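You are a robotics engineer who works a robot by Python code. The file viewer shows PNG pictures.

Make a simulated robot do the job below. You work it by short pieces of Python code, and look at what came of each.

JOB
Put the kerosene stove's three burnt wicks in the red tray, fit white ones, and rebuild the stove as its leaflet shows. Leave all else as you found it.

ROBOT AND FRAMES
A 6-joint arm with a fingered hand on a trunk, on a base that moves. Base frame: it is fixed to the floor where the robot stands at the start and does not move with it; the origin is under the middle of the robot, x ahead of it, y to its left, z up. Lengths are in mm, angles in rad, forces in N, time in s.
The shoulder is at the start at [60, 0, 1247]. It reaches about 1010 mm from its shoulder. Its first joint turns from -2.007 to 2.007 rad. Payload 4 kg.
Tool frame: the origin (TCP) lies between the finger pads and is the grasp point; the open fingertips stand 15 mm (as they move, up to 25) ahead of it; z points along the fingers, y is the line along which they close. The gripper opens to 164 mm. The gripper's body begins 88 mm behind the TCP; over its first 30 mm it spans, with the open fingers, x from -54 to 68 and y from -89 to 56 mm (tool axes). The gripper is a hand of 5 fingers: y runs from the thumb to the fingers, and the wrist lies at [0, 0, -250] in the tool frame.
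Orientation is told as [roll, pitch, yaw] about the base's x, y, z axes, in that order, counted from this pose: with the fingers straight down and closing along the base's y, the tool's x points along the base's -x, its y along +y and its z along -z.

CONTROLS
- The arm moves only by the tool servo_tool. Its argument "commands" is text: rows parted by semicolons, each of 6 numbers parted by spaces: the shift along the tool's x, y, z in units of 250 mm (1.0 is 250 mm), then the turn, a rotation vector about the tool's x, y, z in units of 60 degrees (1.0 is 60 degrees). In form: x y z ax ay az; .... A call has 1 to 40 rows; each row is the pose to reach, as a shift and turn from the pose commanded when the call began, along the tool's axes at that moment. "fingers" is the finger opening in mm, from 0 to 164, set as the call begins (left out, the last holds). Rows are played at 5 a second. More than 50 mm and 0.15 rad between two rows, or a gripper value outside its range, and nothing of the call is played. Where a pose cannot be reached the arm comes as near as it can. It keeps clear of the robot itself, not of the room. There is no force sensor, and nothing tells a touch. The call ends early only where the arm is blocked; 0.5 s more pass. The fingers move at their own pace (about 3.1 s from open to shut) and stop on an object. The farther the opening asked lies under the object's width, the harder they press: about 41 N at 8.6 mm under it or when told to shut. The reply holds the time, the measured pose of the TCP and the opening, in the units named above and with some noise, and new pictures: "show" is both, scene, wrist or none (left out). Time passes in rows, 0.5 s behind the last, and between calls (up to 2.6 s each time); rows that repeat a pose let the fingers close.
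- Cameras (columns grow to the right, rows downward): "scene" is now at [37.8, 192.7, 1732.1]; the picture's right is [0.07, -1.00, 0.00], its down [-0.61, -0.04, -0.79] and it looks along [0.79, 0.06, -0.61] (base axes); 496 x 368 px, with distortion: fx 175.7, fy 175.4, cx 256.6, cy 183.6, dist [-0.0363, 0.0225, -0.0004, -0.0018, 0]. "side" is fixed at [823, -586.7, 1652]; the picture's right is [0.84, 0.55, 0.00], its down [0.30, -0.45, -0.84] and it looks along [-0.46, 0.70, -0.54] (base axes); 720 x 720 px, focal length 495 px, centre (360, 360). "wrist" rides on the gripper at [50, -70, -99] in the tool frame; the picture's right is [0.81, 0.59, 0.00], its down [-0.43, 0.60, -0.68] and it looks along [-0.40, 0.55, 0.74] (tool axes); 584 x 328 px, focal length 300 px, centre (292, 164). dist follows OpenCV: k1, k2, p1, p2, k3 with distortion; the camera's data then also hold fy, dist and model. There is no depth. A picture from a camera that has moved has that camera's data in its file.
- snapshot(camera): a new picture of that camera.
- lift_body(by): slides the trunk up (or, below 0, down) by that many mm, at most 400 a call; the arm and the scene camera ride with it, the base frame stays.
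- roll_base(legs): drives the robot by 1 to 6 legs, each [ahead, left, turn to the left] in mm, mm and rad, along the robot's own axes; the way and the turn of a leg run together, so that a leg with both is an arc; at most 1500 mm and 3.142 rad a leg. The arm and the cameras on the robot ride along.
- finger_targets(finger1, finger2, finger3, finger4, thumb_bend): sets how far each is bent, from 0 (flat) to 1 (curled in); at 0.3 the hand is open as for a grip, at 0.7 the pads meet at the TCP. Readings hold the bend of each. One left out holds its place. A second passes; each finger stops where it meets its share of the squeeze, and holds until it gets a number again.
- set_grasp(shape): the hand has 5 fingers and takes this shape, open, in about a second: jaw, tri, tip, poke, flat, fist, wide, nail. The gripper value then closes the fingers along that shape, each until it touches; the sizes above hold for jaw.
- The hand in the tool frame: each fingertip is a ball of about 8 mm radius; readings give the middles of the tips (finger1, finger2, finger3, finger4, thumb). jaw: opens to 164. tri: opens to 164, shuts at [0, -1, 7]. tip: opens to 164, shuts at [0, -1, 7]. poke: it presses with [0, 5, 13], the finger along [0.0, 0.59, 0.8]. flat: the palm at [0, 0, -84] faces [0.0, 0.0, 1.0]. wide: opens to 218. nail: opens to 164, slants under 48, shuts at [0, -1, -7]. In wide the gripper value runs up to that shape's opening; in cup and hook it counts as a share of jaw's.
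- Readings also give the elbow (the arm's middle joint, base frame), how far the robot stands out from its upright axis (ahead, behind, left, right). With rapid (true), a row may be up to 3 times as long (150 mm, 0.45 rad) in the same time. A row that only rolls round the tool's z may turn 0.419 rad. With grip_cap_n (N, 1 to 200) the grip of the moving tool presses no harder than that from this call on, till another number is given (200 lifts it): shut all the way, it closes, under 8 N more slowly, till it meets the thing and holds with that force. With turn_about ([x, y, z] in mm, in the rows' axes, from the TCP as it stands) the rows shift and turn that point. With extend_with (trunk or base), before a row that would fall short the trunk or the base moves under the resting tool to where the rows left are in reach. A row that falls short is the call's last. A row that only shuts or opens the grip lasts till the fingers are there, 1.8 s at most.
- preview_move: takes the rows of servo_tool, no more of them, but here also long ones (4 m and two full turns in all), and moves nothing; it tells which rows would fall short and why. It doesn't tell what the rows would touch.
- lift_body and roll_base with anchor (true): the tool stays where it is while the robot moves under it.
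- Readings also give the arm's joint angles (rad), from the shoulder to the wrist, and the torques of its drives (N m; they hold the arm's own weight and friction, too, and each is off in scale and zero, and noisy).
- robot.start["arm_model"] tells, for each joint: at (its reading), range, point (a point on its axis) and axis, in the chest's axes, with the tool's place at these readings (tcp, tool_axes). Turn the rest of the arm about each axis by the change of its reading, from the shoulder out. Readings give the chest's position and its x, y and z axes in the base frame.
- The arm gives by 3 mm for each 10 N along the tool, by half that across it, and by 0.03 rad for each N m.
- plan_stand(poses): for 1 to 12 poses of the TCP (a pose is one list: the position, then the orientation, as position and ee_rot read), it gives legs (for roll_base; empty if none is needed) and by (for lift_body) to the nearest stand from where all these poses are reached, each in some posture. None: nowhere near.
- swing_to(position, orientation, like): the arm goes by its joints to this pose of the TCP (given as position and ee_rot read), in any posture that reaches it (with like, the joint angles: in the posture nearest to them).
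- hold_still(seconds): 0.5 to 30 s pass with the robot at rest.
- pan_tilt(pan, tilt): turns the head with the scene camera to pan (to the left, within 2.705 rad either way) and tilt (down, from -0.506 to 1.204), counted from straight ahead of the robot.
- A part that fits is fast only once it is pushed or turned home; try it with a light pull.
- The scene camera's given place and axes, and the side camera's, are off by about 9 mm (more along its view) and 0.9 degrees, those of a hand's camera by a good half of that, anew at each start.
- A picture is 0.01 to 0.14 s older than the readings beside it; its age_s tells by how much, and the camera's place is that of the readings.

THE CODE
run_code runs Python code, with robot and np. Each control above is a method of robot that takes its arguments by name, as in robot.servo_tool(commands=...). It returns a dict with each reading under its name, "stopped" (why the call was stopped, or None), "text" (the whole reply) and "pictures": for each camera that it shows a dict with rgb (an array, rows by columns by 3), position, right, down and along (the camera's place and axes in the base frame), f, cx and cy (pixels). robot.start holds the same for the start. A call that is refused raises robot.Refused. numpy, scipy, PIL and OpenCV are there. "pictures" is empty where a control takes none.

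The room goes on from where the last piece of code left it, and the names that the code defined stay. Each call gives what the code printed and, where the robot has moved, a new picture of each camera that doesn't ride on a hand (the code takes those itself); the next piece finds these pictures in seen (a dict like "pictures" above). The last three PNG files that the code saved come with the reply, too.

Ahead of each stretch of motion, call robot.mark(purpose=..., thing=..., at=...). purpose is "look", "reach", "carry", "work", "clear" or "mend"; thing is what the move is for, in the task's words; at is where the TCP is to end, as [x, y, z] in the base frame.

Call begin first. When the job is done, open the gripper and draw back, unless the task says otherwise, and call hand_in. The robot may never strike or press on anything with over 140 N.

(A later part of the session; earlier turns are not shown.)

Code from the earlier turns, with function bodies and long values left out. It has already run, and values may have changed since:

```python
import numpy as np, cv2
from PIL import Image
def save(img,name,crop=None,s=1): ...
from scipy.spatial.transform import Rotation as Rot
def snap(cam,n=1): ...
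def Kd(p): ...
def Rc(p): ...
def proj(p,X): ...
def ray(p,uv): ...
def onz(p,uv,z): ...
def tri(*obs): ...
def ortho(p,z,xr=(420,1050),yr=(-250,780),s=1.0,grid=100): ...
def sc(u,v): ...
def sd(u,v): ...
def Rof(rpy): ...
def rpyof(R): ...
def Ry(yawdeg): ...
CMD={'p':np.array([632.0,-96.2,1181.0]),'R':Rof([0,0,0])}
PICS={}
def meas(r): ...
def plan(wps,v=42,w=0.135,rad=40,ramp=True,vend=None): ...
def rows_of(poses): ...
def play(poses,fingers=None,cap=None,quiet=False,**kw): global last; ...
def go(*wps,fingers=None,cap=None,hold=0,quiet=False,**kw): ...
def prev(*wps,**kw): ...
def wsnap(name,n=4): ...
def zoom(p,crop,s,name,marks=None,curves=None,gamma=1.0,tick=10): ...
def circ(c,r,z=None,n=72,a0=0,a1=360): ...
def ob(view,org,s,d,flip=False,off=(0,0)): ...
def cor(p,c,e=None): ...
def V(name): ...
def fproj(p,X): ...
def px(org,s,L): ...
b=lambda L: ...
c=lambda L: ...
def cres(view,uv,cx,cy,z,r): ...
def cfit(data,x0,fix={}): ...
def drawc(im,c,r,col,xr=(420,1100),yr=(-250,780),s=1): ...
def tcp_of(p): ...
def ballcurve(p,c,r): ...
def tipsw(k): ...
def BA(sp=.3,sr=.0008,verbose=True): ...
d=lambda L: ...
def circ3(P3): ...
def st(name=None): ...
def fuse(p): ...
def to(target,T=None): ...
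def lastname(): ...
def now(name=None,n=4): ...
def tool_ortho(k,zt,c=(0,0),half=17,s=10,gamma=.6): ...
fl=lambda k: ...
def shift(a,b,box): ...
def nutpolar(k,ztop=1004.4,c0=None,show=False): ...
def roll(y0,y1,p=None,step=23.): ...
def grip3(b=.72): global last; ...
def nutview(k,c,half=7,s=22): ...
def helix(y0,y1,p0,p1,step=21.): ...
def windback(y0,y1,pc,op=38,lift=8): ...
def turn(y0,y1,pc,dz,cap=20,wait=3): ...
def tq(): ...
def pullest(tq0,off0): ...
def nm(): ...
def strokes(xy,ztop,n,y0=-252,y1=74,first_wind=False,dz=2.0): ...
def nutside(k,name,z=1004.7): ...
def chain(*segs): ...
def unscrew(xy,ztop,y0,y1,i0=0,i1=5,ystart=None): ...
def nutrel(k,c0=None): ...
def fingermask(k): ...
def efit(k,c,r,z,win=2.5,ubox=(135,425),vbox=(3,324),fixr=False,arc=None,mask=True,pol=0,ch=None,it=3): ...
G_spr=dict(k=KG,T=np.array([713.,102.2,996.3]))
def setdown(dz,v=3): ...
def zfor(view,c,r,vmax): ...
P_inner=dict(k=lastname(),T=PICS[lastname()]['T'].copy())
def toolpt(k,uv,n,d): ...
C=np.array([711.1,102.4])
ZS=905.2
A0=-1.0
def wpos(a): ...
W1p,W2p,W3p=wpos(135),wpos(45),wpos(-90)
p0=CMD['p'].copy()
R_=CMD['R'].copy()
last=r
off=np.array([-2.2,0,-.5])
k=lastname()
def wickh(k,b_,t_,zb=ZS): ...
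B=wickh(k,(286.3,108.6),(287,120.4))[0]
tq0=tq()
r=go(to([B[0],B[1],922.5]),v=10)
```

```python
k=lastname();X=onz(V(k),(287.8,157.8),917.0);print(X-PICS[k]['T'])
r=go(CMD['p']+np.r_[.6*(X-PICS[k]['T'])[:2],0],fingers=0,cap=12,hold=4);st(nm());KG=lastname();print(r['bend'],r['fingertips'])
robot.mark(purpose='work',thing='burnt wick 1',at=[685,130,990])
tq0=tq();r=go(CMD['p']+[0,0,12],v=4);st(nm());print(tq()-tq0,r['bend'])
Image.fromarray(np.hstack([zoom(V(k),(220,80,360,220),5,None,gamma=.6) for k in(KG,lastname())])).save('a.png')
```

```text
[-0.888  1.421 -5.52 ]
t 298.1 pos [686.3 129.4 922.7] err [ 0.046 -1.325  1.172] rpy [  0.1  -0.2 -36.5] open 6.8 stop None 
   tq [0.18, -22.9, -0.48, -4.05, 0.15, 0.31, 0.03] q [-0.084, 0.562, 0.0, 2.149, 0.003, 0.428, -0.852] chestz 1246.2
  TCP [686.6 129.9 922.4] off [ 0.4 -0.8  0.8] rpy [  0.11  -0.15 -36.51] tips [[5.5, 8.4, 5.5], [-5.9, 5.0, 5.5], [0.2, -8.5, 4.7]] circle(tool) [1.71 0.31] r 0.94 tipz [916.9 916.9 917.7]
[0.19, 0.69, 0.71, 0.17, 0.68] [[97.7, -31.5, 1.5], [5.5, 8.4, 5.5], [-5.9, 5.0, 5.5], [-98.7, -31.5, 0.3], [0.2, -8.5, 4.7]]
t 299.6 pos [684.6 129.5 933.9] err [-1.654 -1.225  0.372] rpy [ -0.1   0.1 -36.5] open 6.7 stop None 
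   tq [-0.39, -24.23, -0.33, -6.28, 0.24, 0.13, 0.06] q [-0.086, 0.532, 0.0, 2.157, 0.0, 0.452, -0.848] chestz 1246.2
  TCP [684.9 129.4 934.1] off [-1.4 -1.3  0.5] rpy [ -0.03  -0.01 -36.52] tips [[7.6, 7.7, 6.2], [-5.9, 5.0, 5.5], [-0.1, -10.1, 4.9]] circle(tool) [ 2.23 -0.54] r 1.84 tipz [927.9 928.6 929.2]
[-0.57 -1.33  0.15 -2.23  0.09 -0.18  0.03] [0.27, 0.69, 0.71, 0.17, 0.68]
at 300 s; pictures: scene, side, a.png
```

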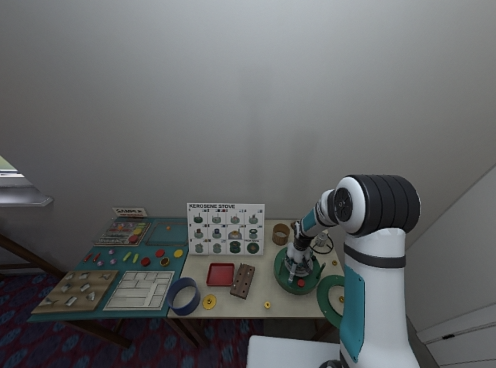

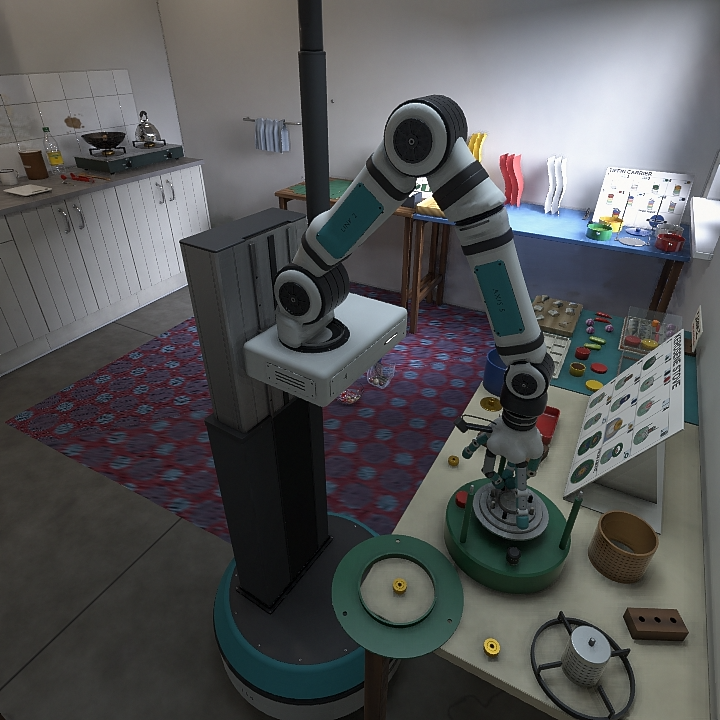

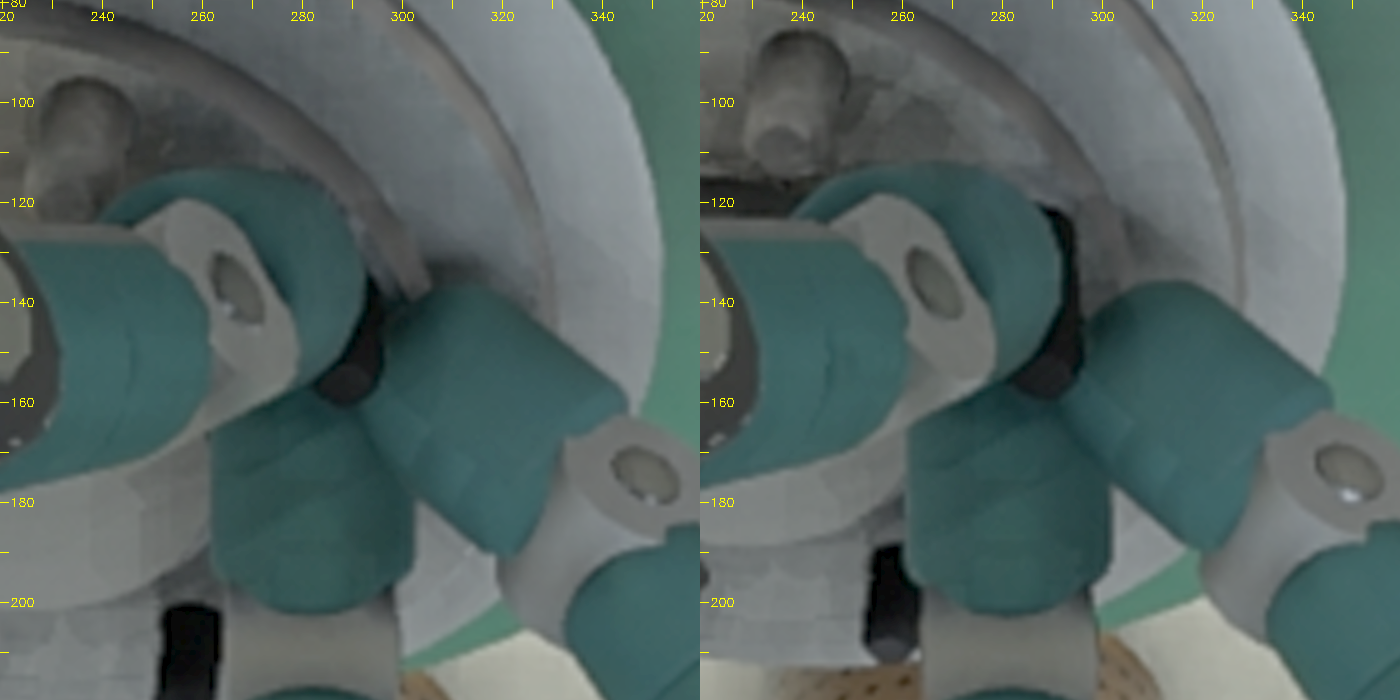

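```python
import inspect
PICS['Sa']=snap('side',6);PICS['Ca']=snap('scene',6)
save(PICS['Sa']['rgb'],'side.png',s=1.5)
save(PICS['Ca']['rgb'],'scene.png',s=2.5)
st(nm());save(PICS[lastname()]['rgb'],'wr.png',s=2)
print(last['text'])
```

```text
TCP [684.9 129.4 934.1] off [-1.4 -1.3  0.5] rpy [ -0.03  -0.01 -36.52] tips [[7.6, 7.7, 6.2], [-5.9, 5.0, 5.5], [-0.1, -10.1, 4.9]] circle(tool) [ 2.23 -0.54] r 1.84 tipz [927.9 928.6 929.2]
time: 299.6
position: [684.6, 129.5, 933.9]
ee_rot: [-0.002, 0.001, -0.637]
opening: 6.7
shape: tri
bend: [0.27, 0.69, 0.71, 0.17, 0.68]
fingertips: [[89.0, -29.1, 4.5], [7.6, 7.7, 6.2], [-5.9, 5.0, 5.5], [-98.7, -31.5, 0.3], [-0.1, -10.1, 4.9]]
joint angles: [-0.086, 0.532, 0.0, 2.157, 0.0, 0.452, -0.848]
joint torques: [-0.39, -24.23, -0.33, -6.28, 0.24, 0.13, 0.06]
elbow: [470.5, 110.9, 1531.3]
joints allow a turn about the tool's z of: [3.84, -2.094]
trunk travel left (down, up): [-775.0, 215.0]
robot x, y, heading: [201.0, 95.0, -0.003]
stands out: [558.0, 340.0, 308.0, 308.0]
chest position: [203.3, 94.0, 1246.2]
chest axes: [[1.0, 0.0, -0.0016], [0.0, 1.0, -0.0009], [0.0016, 0.0009, 1.0]]
head pan, tilt: [0.07, 0.654]
at 300 s; pictures: side.png, scene.png, wr.png
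```

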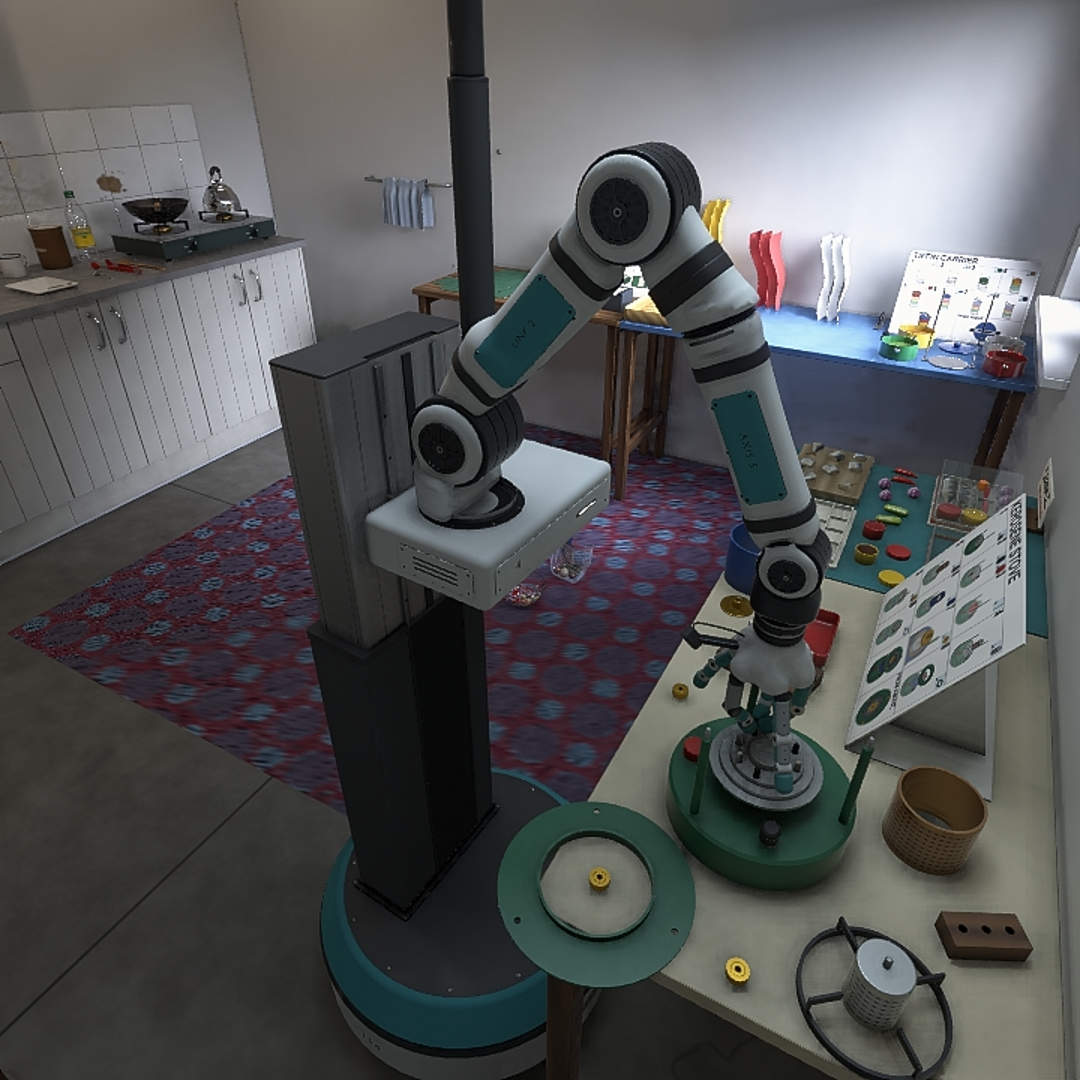

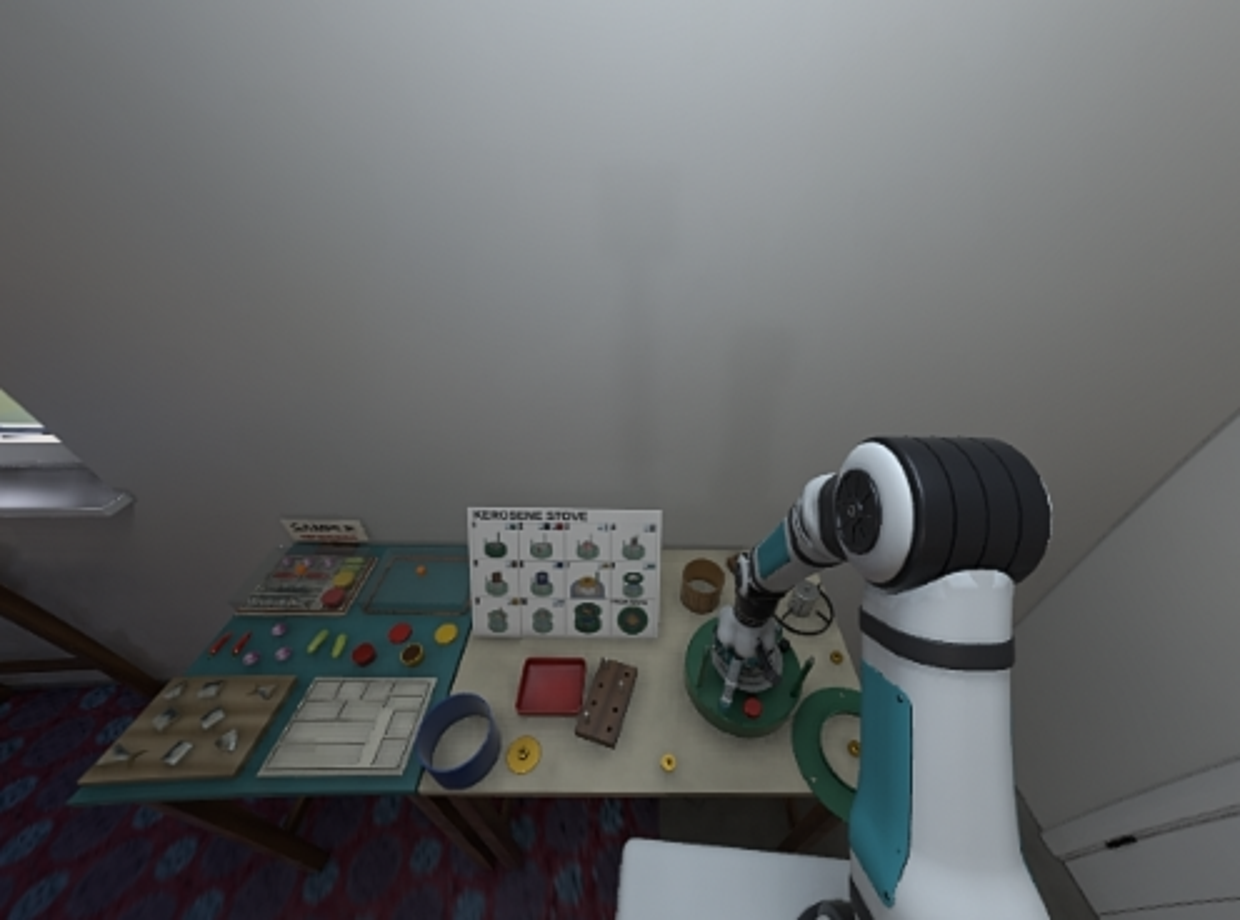

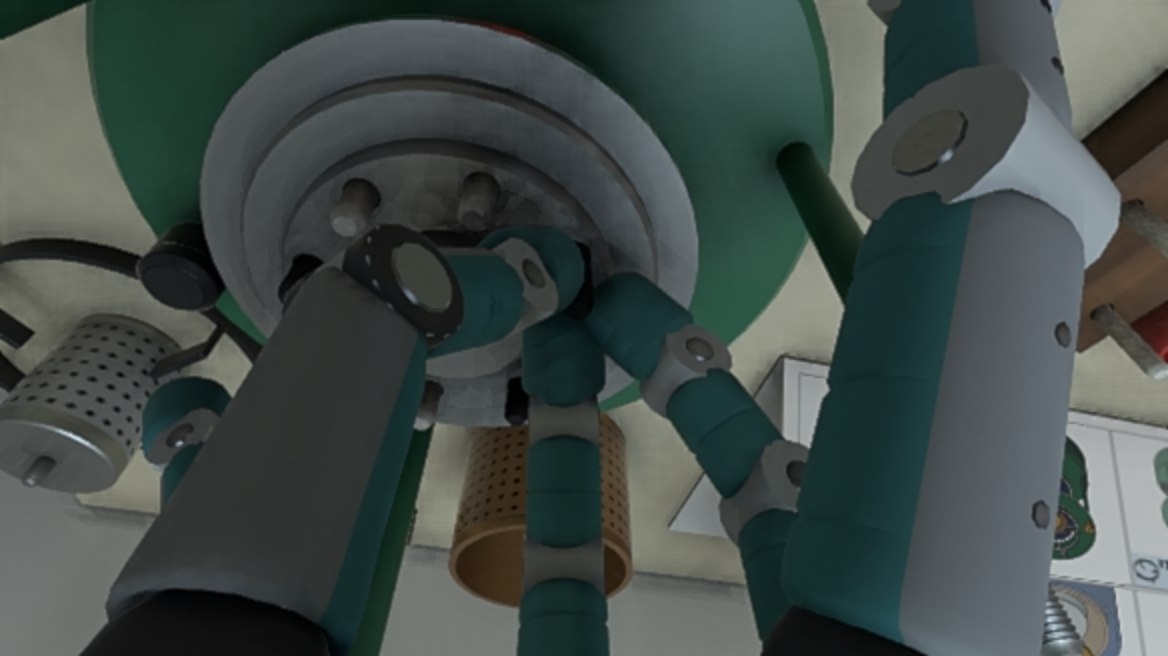

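```python
robot.mark(purpose='carry',thing='burnt wick 1',at=[685,129,1045])
p=CMD['p'].copy()
go(p+[0,0,45],p+[0,0,111],v=[16,36],rad=0)
st(nm());k=lastname();print(k)
save(PICS[k]['rgb'],'wr.png',s=2)
PICS['Sb']=snap('side',6)
zoom(V('Sb'),(440,400,590,560),6,'side.png',gamma=.7);
```

```text
t 301.2 pos [ 685.7  129.9 1043.5] err [-0.554 -0.825 -1.028] rpy [  0.    0.1 -36.5] open 6.3 stop None 
   tq [0.0, -20.13, -0.47, -10.16, 0.13, -0.02, 0.05] q [-0.086, 0.271, 0.0, 2.161, 0.0, 0.707, -0.848] chestz 1246.2
  TCP [ 685.4  130.6 1043.6] off [-0.8 -0.1 -1. ] rpy [ -0.01   0.04 -36.52] tips [[7.6, 7.7, 6.2], [-5.9, 5.0, 5.5], [-0.1, -10.0, 6.0]] circle(tool) [ 2.22 -0.48] r 1.79 tipz [1037.4 1038.1 1037.6]
W111
at 301 s; pictures: scene, side, wr.png, side.png
```

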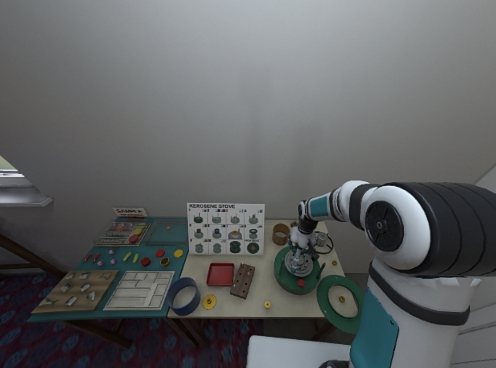

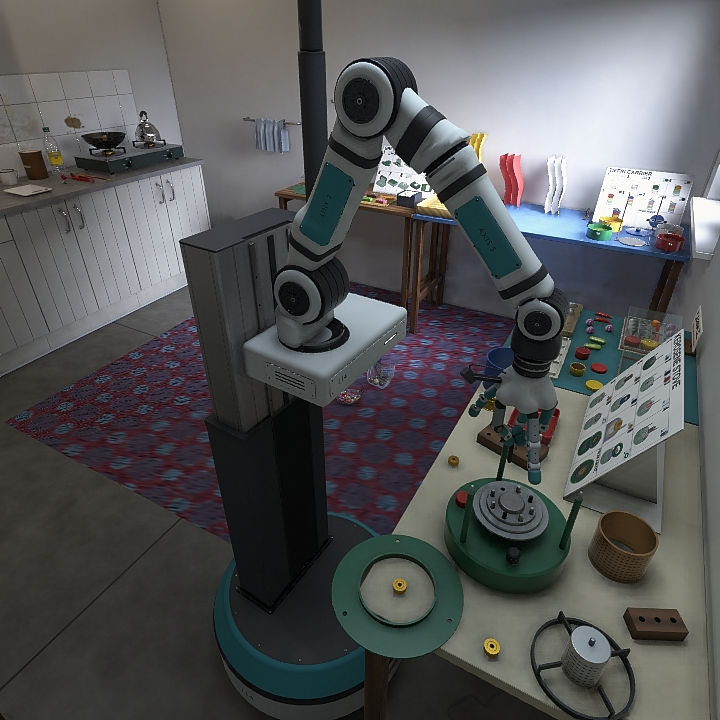

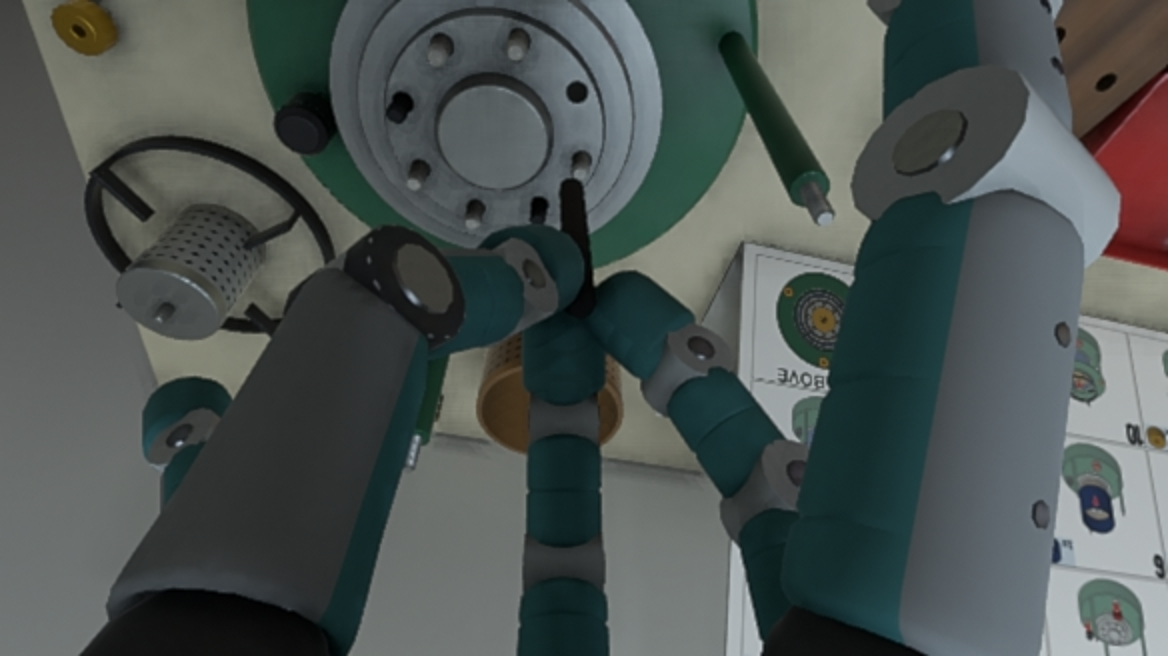

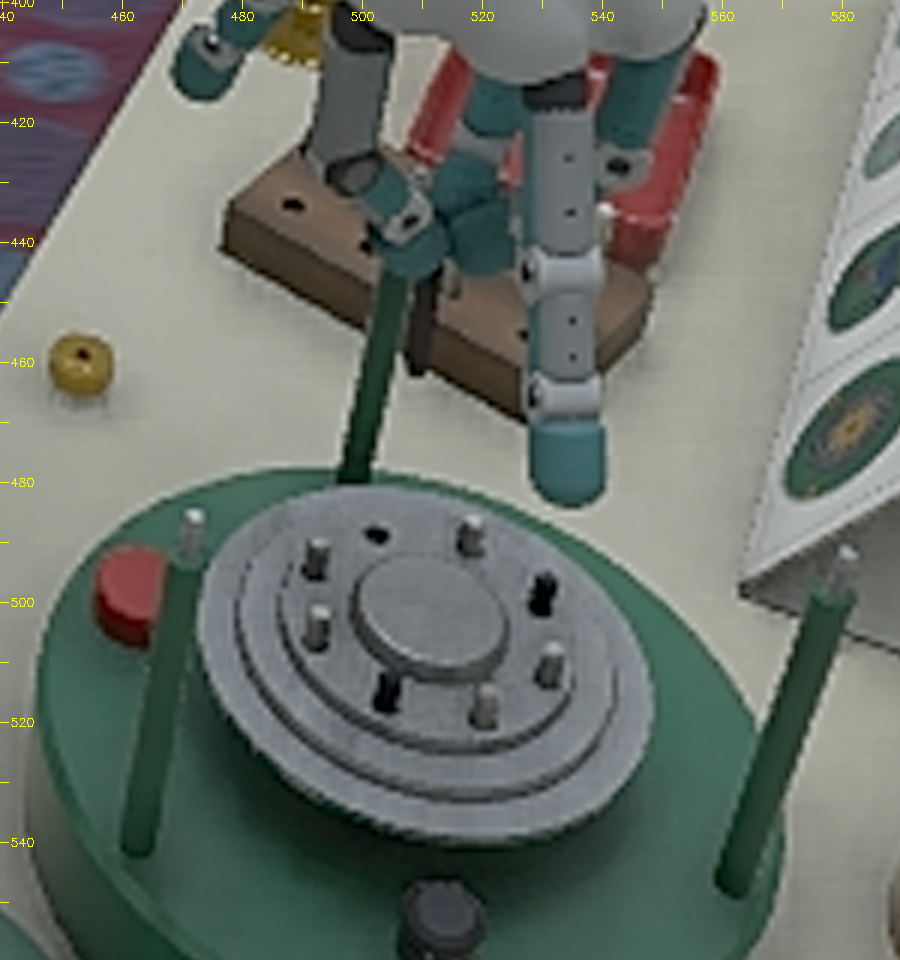

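```python
k='W111'
X,res=tri((V(k),(286.0,92.0)),(V('Sb'),(509.2,461.0)));print(X,res,X-PICS[k]['T'])
zoom(V(k),(150,0,350,170),6,'wr.png',gamma=.6,curves=[circ(C,45,ZS),circ(C,22.3,911),np.array([wpos(a) for a in range(0,360,45)])]);
print(A0)
o=ortho(V('Ca'),830,xr=(480,780),yr=(200,720),s=2.2,grid=50);Image.fromarray(o).save('o.png')
print(efit(k,C,22.3,911),efit(k,C,45,ZS))
print(onz(V(k),(288,45.5),ZS))
```

```text
[684.871 130.377 978.519] [array([0.3, 1. ]), array([-0.3,  0.1])] [ -0.575  -0.214 -65.057]
-1.0
(array([710.99, 103.09, 911.  ]), np.float64(22.02), 0.08, 172) (array([710.02, 103.08, 905.2 ]), np.float64(44.3), 0.12, 95)
[684.063 130.243 905.2  ]
at 301 s; pictures: wr.png, o.png
```

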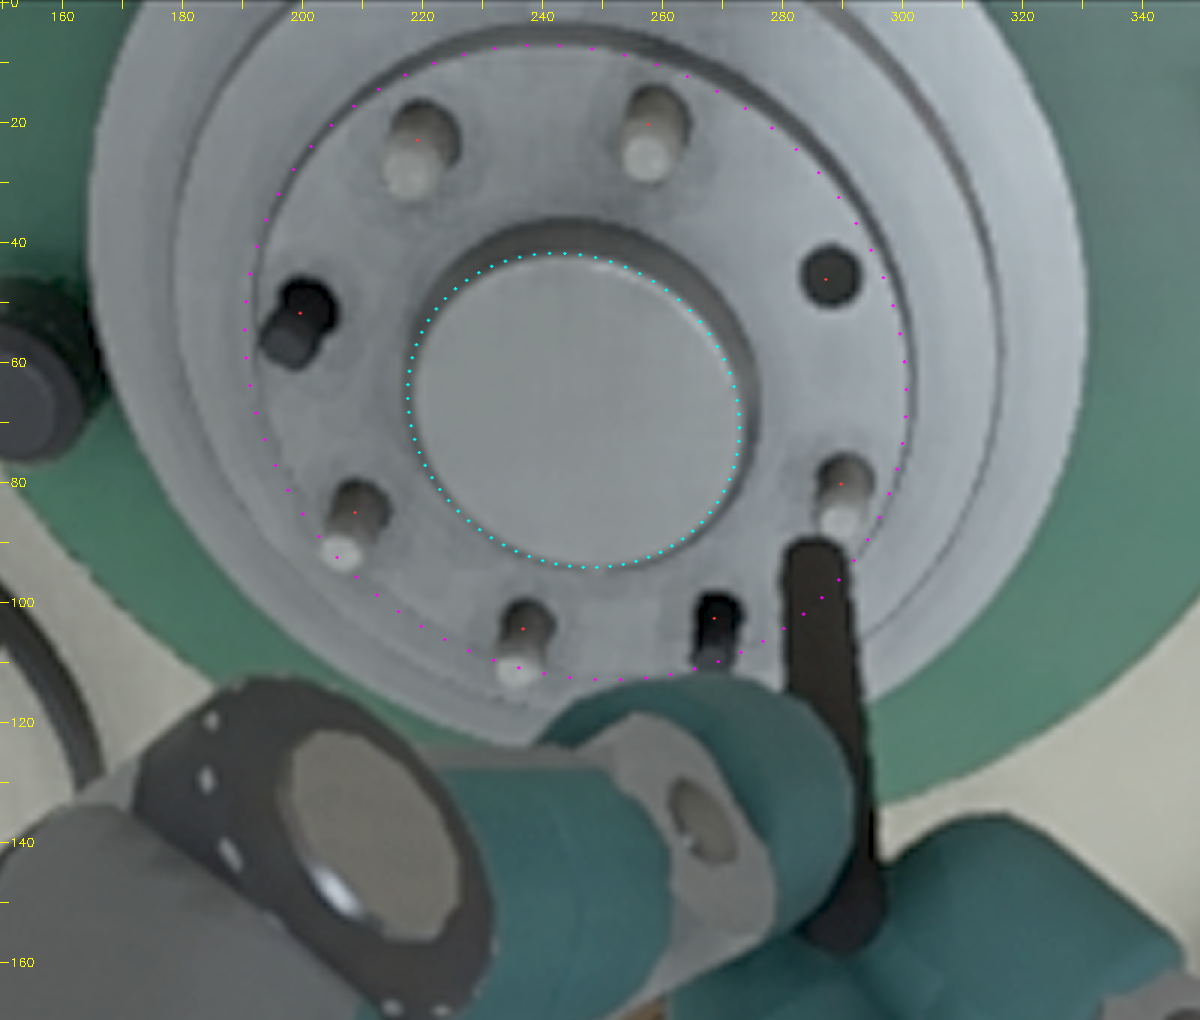

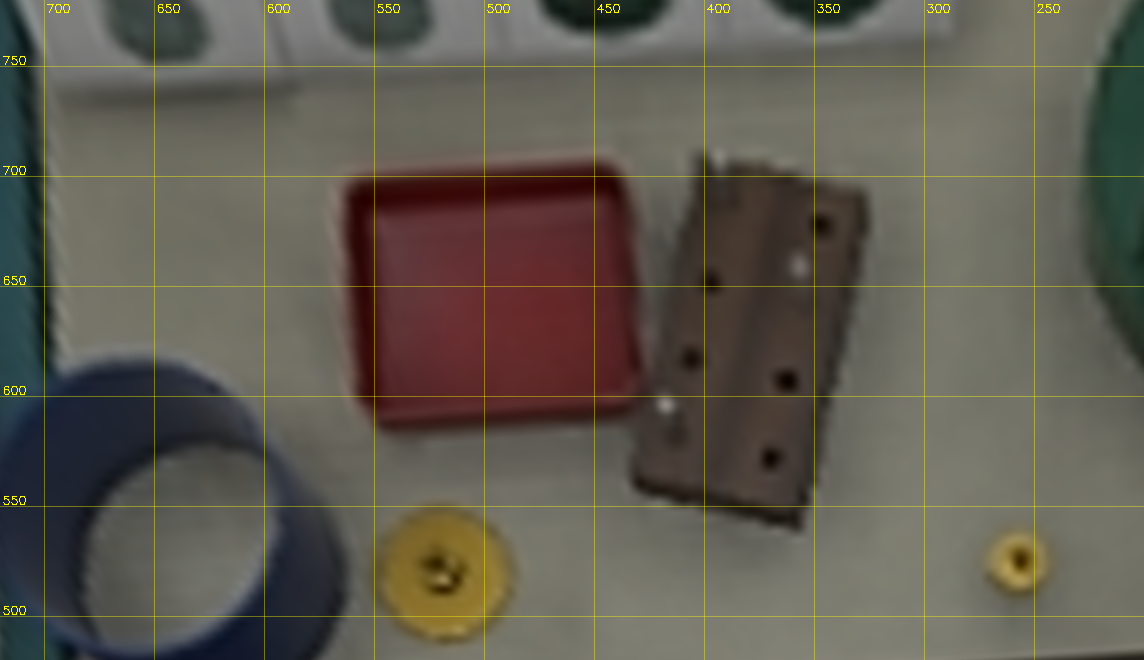

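```python
def Rt(yaw,tx=0,ty=0): return Rot.from_euler('xy',[tx,ty],degrees=True).as_matrix()@Ry(yaw)
RD=Rt(-10,-15)
robot.mark(purpose='carry',thing='burnt wick 1 to the red tray',at=[668,486,868])
go(((700,215,1052),-30),((674,480,965),Rt(-12,-11)),((668,486,868),RD),v=[40,46,30],rad=[40,45])
st(nm());k=lastname();print(k)
save(PICS[k]['rgb'],'wr.png',s=2)
PICS['Sb']=snap('side',6)
zoom(V('Sb'),(460,340,610,480),6,'side.png',gamma=.7);
```

```text
t 304.3 pos [666.  485.4 867.3] err [-2.  -0.6 -0.7] rpy [-14.7  -2.4  -9.7] open 6.7 stop None 
   tq [0.47, -36.03, -0.39, -8.52, -0.07, 0.11, 0.0] q [-0.841, 1.018, 0.0, 1.438, -0.22, 0.894, -0.4] chestz 1246.6
  TCP [666.  484.9 867.9] off [-2.  -1.1 -0.1] rpy [-14.72  -2.42  -9.71] tips [[7.6, 7.7, 6.2], [-5.9, 5.0, 5.5], [0.4, -8.9, 5.2]] circle(tool) [2.07 0.24] r 1.29 tipz [859.6 861.5 865.1]
W112
at 304 s; pictures: scene, side, wr.png, side.png
```

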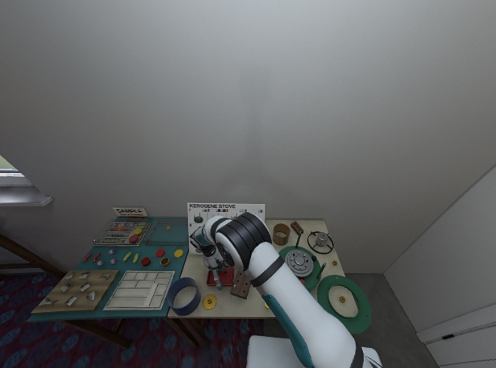

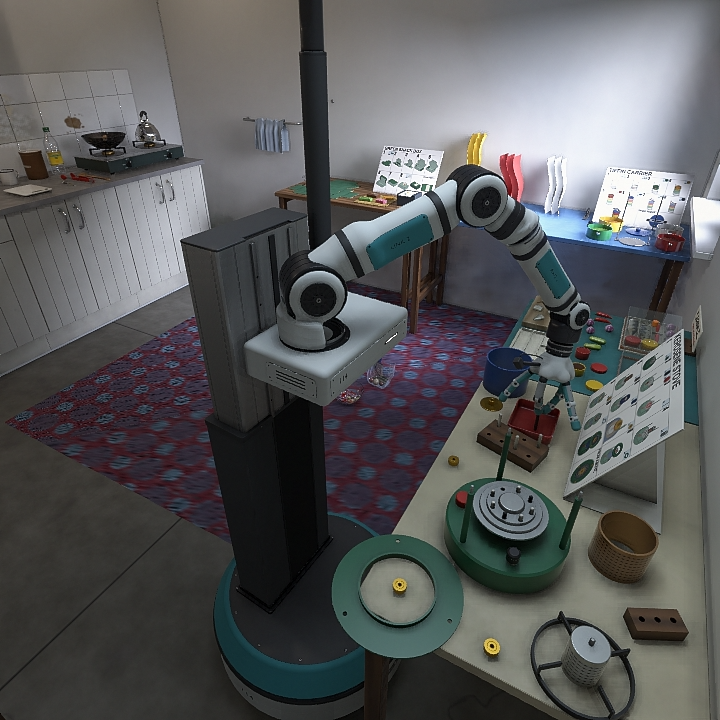

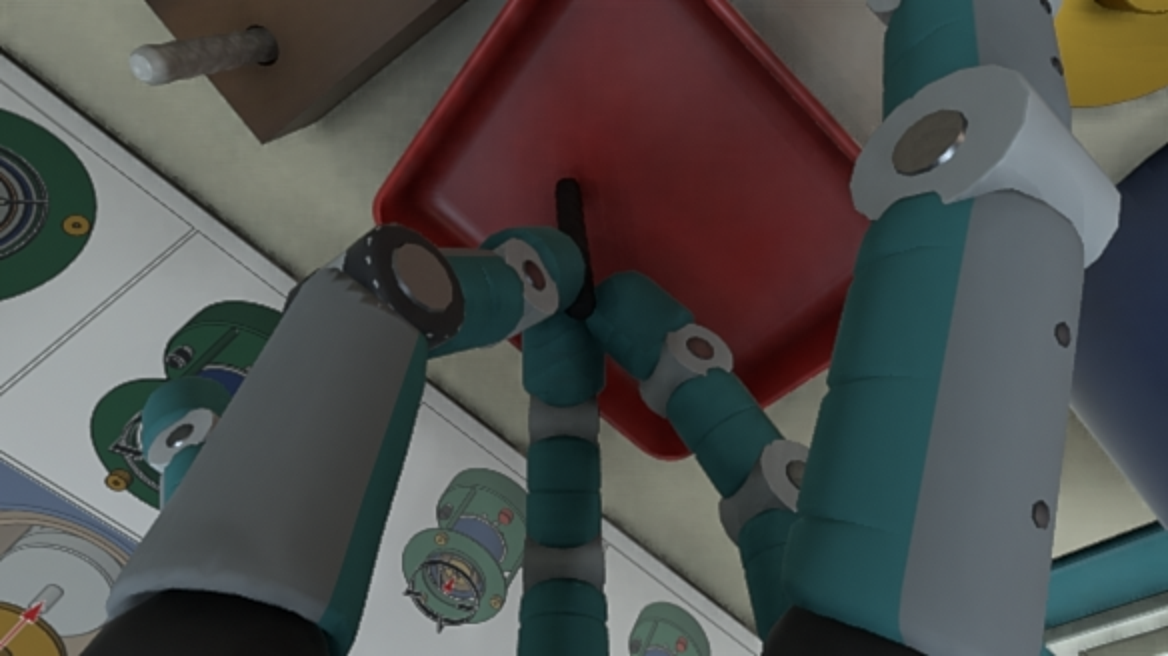

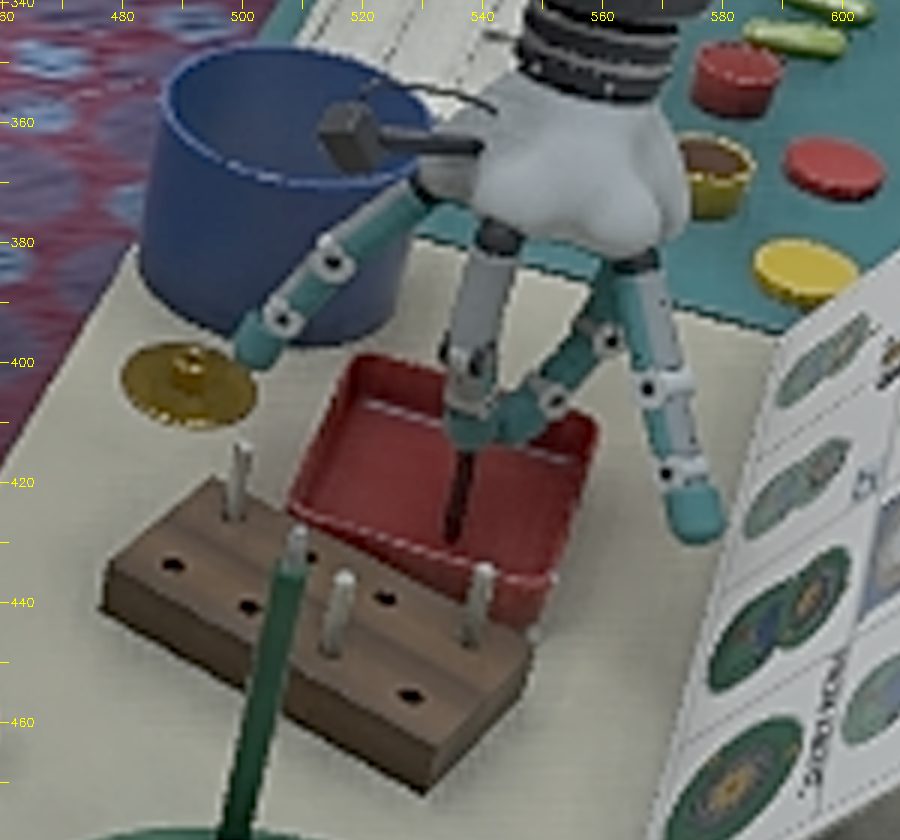

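```python
robot.mark(purpose='clear',thing='burnt wick 1',at=[668,486,900])
play([(CMD['p'].copy(),CMD['R'].copy())]*2,fingers=15,quiet=True)
robot.mark(purpose='reach',thing='burnt wick 2',at=[738,129,952])
c2=np.array([739.6,129.6])
go(((672,480,960),Rt(-8,-10)),((735,250,1048),18),((*c2,1048),25.7),((*c2,953),25.7),v=[34,46,44,34],rad=[45,50,22])
st(nm());k=lastname();print(k)
save(PICS[k]['rgb'],'wr.png',s=2)
PICS['Sb']=snap('side',6)
zoom(V('Sb'),(460,380,610,560),5,'side.png',gamma=.7);
```

```text
t 309.2 pos [740.  129.7 953.1] err [0.4 0.1 0.1] rpy [-0.1  0.3 25.8] open 15.1 stop None 
   tq [0.17, -27.65, -0.44, -7.72, -0.06, -0.22, 0.08] q [-0.073, 0.579, 0.0, 1.983, -0.003, 0.583, -1.946] chestz 1246.2
  TCP [739.8 129.4 953.2] off [ 0.2 -0.2  0.2] rpy [-0.04  0.29 25.79] tips [[9.0, 11.5, 5.6], [-8.5, 12.3, 5.7], [0.1, -15.0, 7.1]] circle(tool) [-0.3  -0.12] r 6.88 tipz [947.6 947.5 946.1]
W113
at 309 s; pictures: scene, side, wr.png, side.png
```

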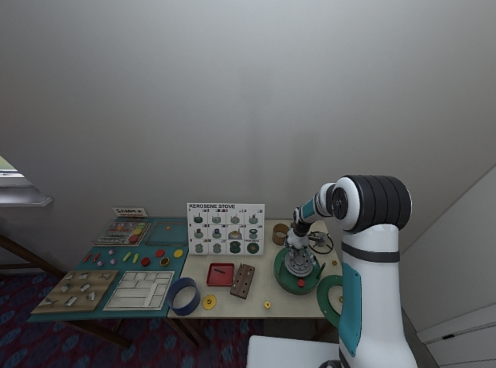

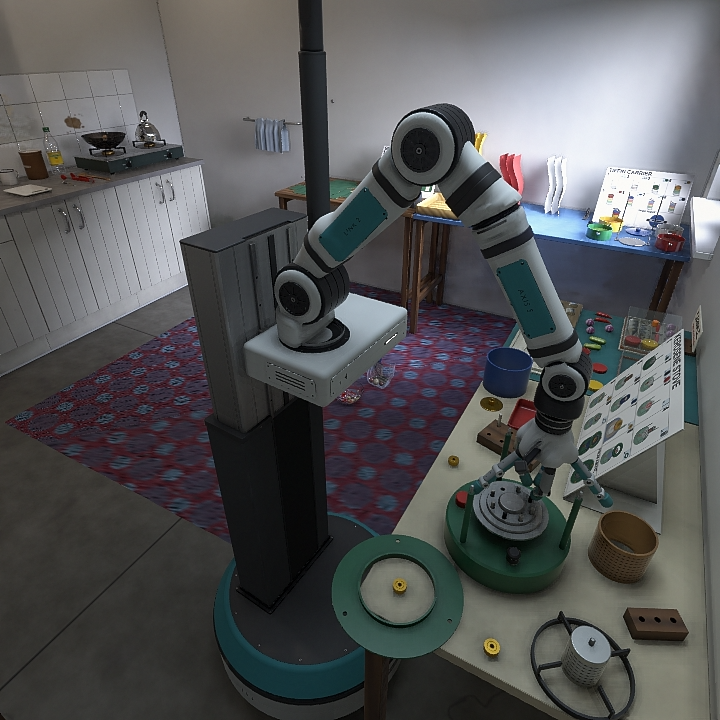

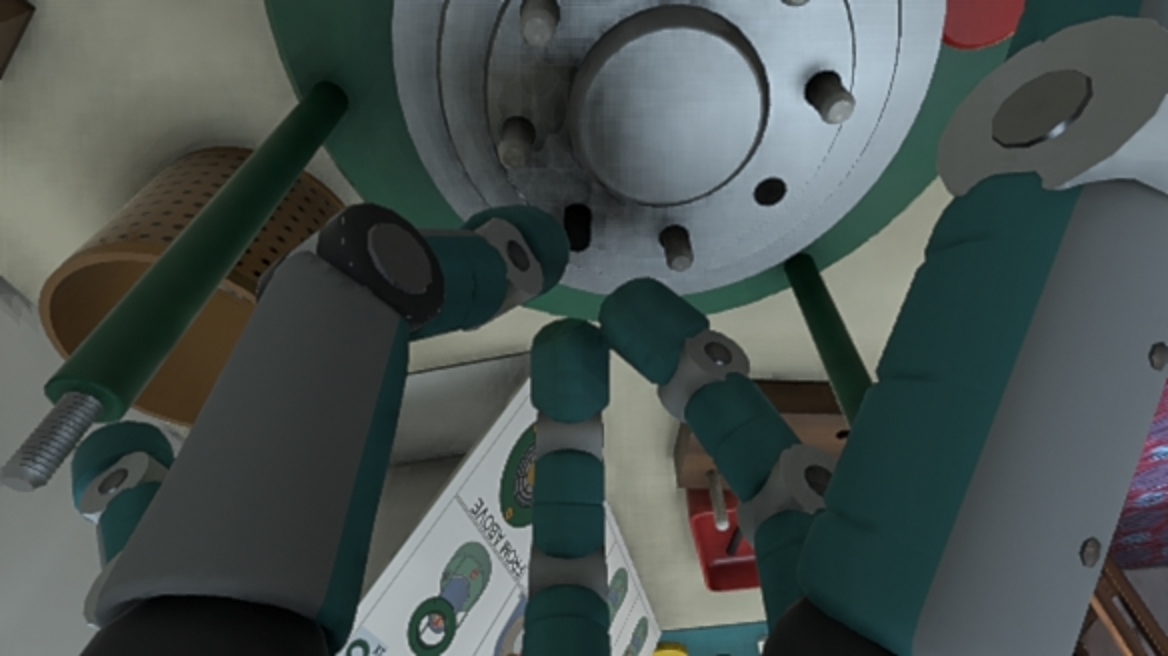

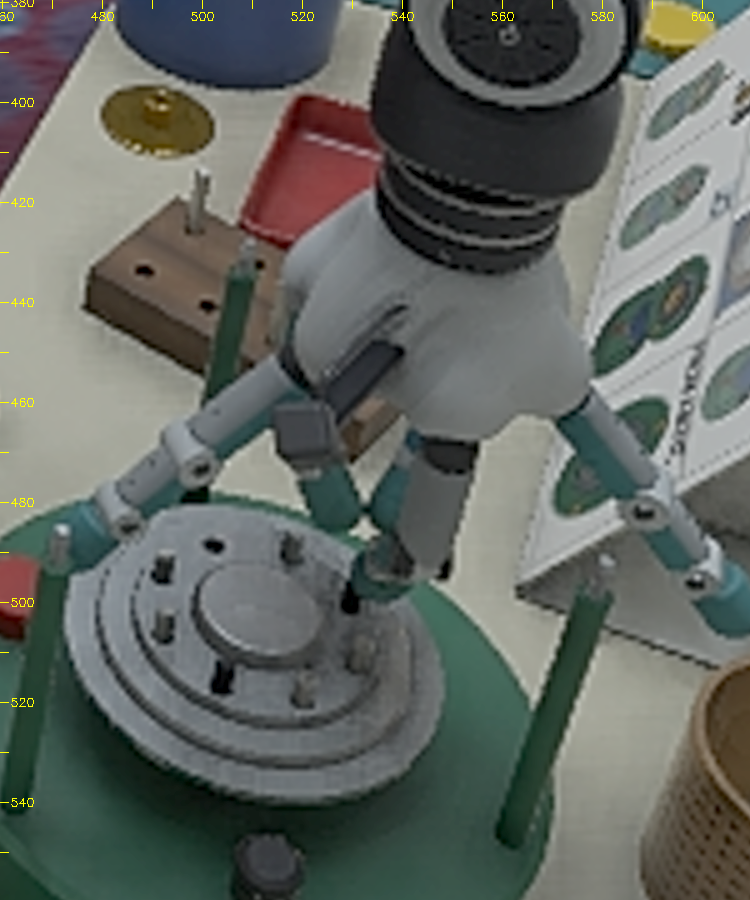

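```python
k='W113'
zoom(V(k),(240,40,420,150),6,'wr.png',gamma=.5,curves=[np.array([wpos(a) for a in range(0,360,45)])]);
print(efit(k,C,22.3,911))
print('hole1',onz(V(k),(384.7,95.3),ZS))
print('base',onz(V(k),(288.7,108),ZS),'top',onz(V(k),(288.7,119.5),917))
zoom(V('Ca'),(195,250,265,305),1,None);save(seen['scene']['rgb'],'sc.png',crop=(195,250,265,305),s=12)
```

```text
(array([709.19, 103.76, 911.  ]), np.float64(22.02), 0.21, 62)
hole1 [684.62 130.1  905.2 ]
base [737.921 128.964 905.2  ] top [737.808 128.828 917.   ]
at 309 s; pictures: wr.png, sc.png
```

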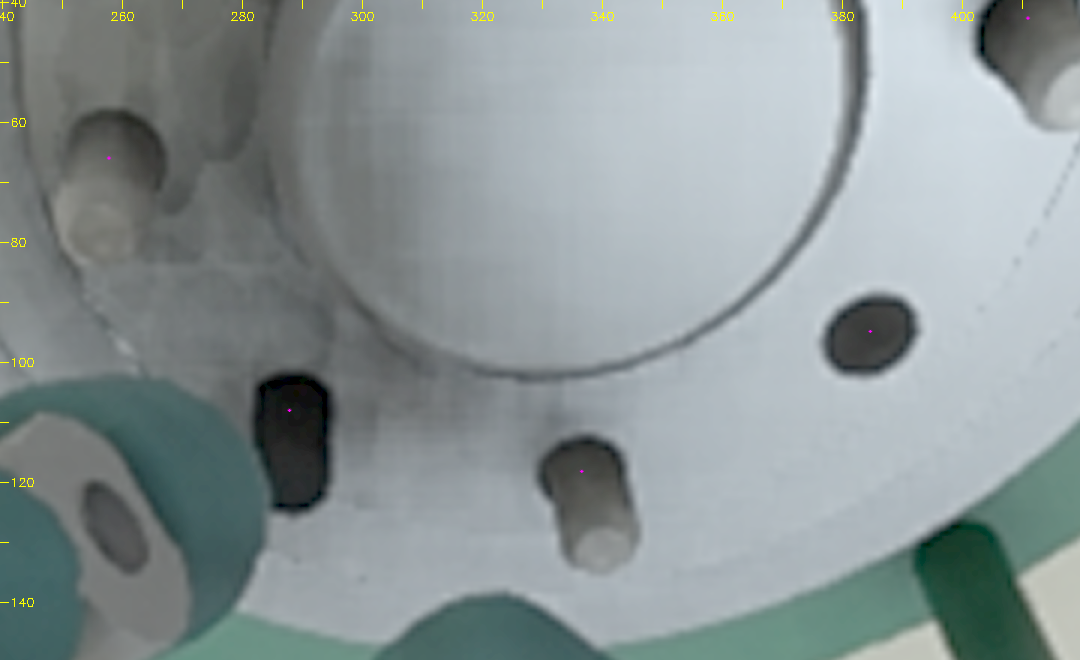

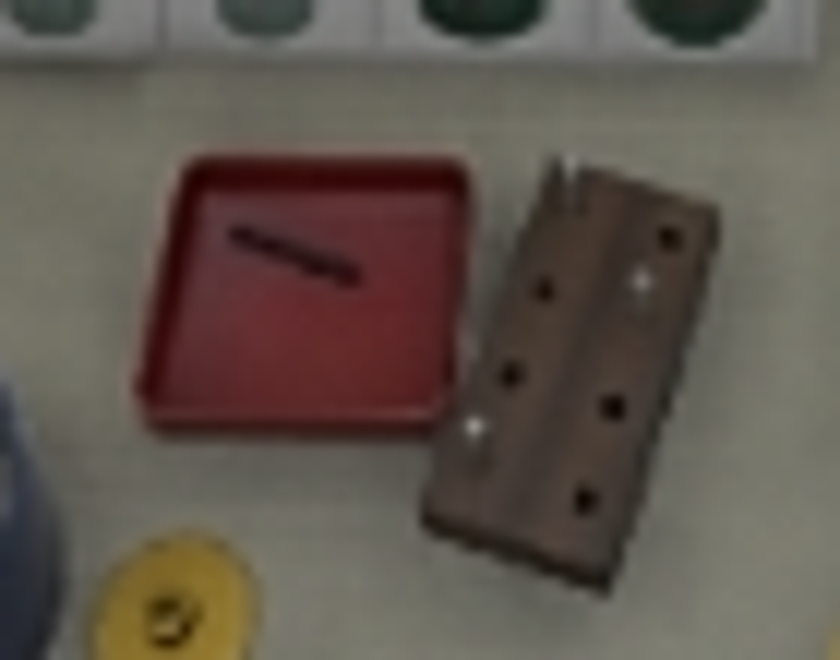

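```python
robot.mark(purpose='reach',thing='burnt wick 2',at=[738,129,922.5])
go(to((737.9,128.9,922.5)),v=14,quiet=True)
st(nm())
play([(CMD['p'].copy(),CMD['R'].copy())]*4,fingers=0,cap=12)
st(nm())
robot.mark(purpose='work',thing='burnt wick 2',at=[738,129,1048])
p=CMD['p'].copy()
go(p+[0,0,56],p+[0,0,126],v=[15,36],rad=0)
st(nm());k=lastname();print(k)
save(PICS[k]['rgb'],'wr.png',s=2)
```

```text
TCP [737.7 127.9 925. ] off [-0.  -1.2  2.8] rpy [ 0.06  0.21 25.82] tips [[7.5, 9.0, 5.0], [-8.5, 12.3, 5.7], [1.2, -14.5, 6.8]] circle(tool) [-2.86 -0.82] r 6.28 tipz [920.1 919.3 918.2]
t 312.6 pos [735.7 128.7 921.3] err [-2.011 -0.353 -0.991] rpy [-0.1  0.2 25.8] open 5.9 stop None 
   tq [-0.03, -27.15, -0.55, -6.76, 0.04, -0.21, 0.03] q [-0.072, 0.642, 0.0, 1.983, -0.003, 0.518, -1.946] chestz 1246.2
  TCP [735.9 129.  921.9] off [-1.8 -0.1 -0.4] rpy [-0.03  0.2  25.8 ] tips [[4.2, 6.0, 4.8], [-5.8, 9.2, 6.2], [-0.1, -9.1, 5.9]] circle(tool) [-3.25 -0.04] r 1.59 tipz [917.1 915.7 916. ]
t 314.4 pos [ 736.9  129.1 1049.5] err [-0.811  0.047  1.209] rpy [-0.1  0.2 25.8] open 5.9 stop None 
   tq [0.1, -23.24, -0.22, -11.23, 0.13, -0.09, 0.01] q [-0.073, 0.375, 0.0, 1.988, -0.003, 0.778, -1.946] chestz 1246.1
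  TCP [ 736.9  129.3 1049.2] off [-0.8  0.3  0.9] rpy [-0.05  0.1  25.79] tips [[4.2, 6.0, 4.8], [-5.5, 8.1, 5.9], [0.3, -10.2, 5.8]] circle(tool) [-2.39 -0.98] r 1.6 tipz [1044.4 1043.3 1043.4]
W116
at 314 s; pictures: scene, side, wr.png
```

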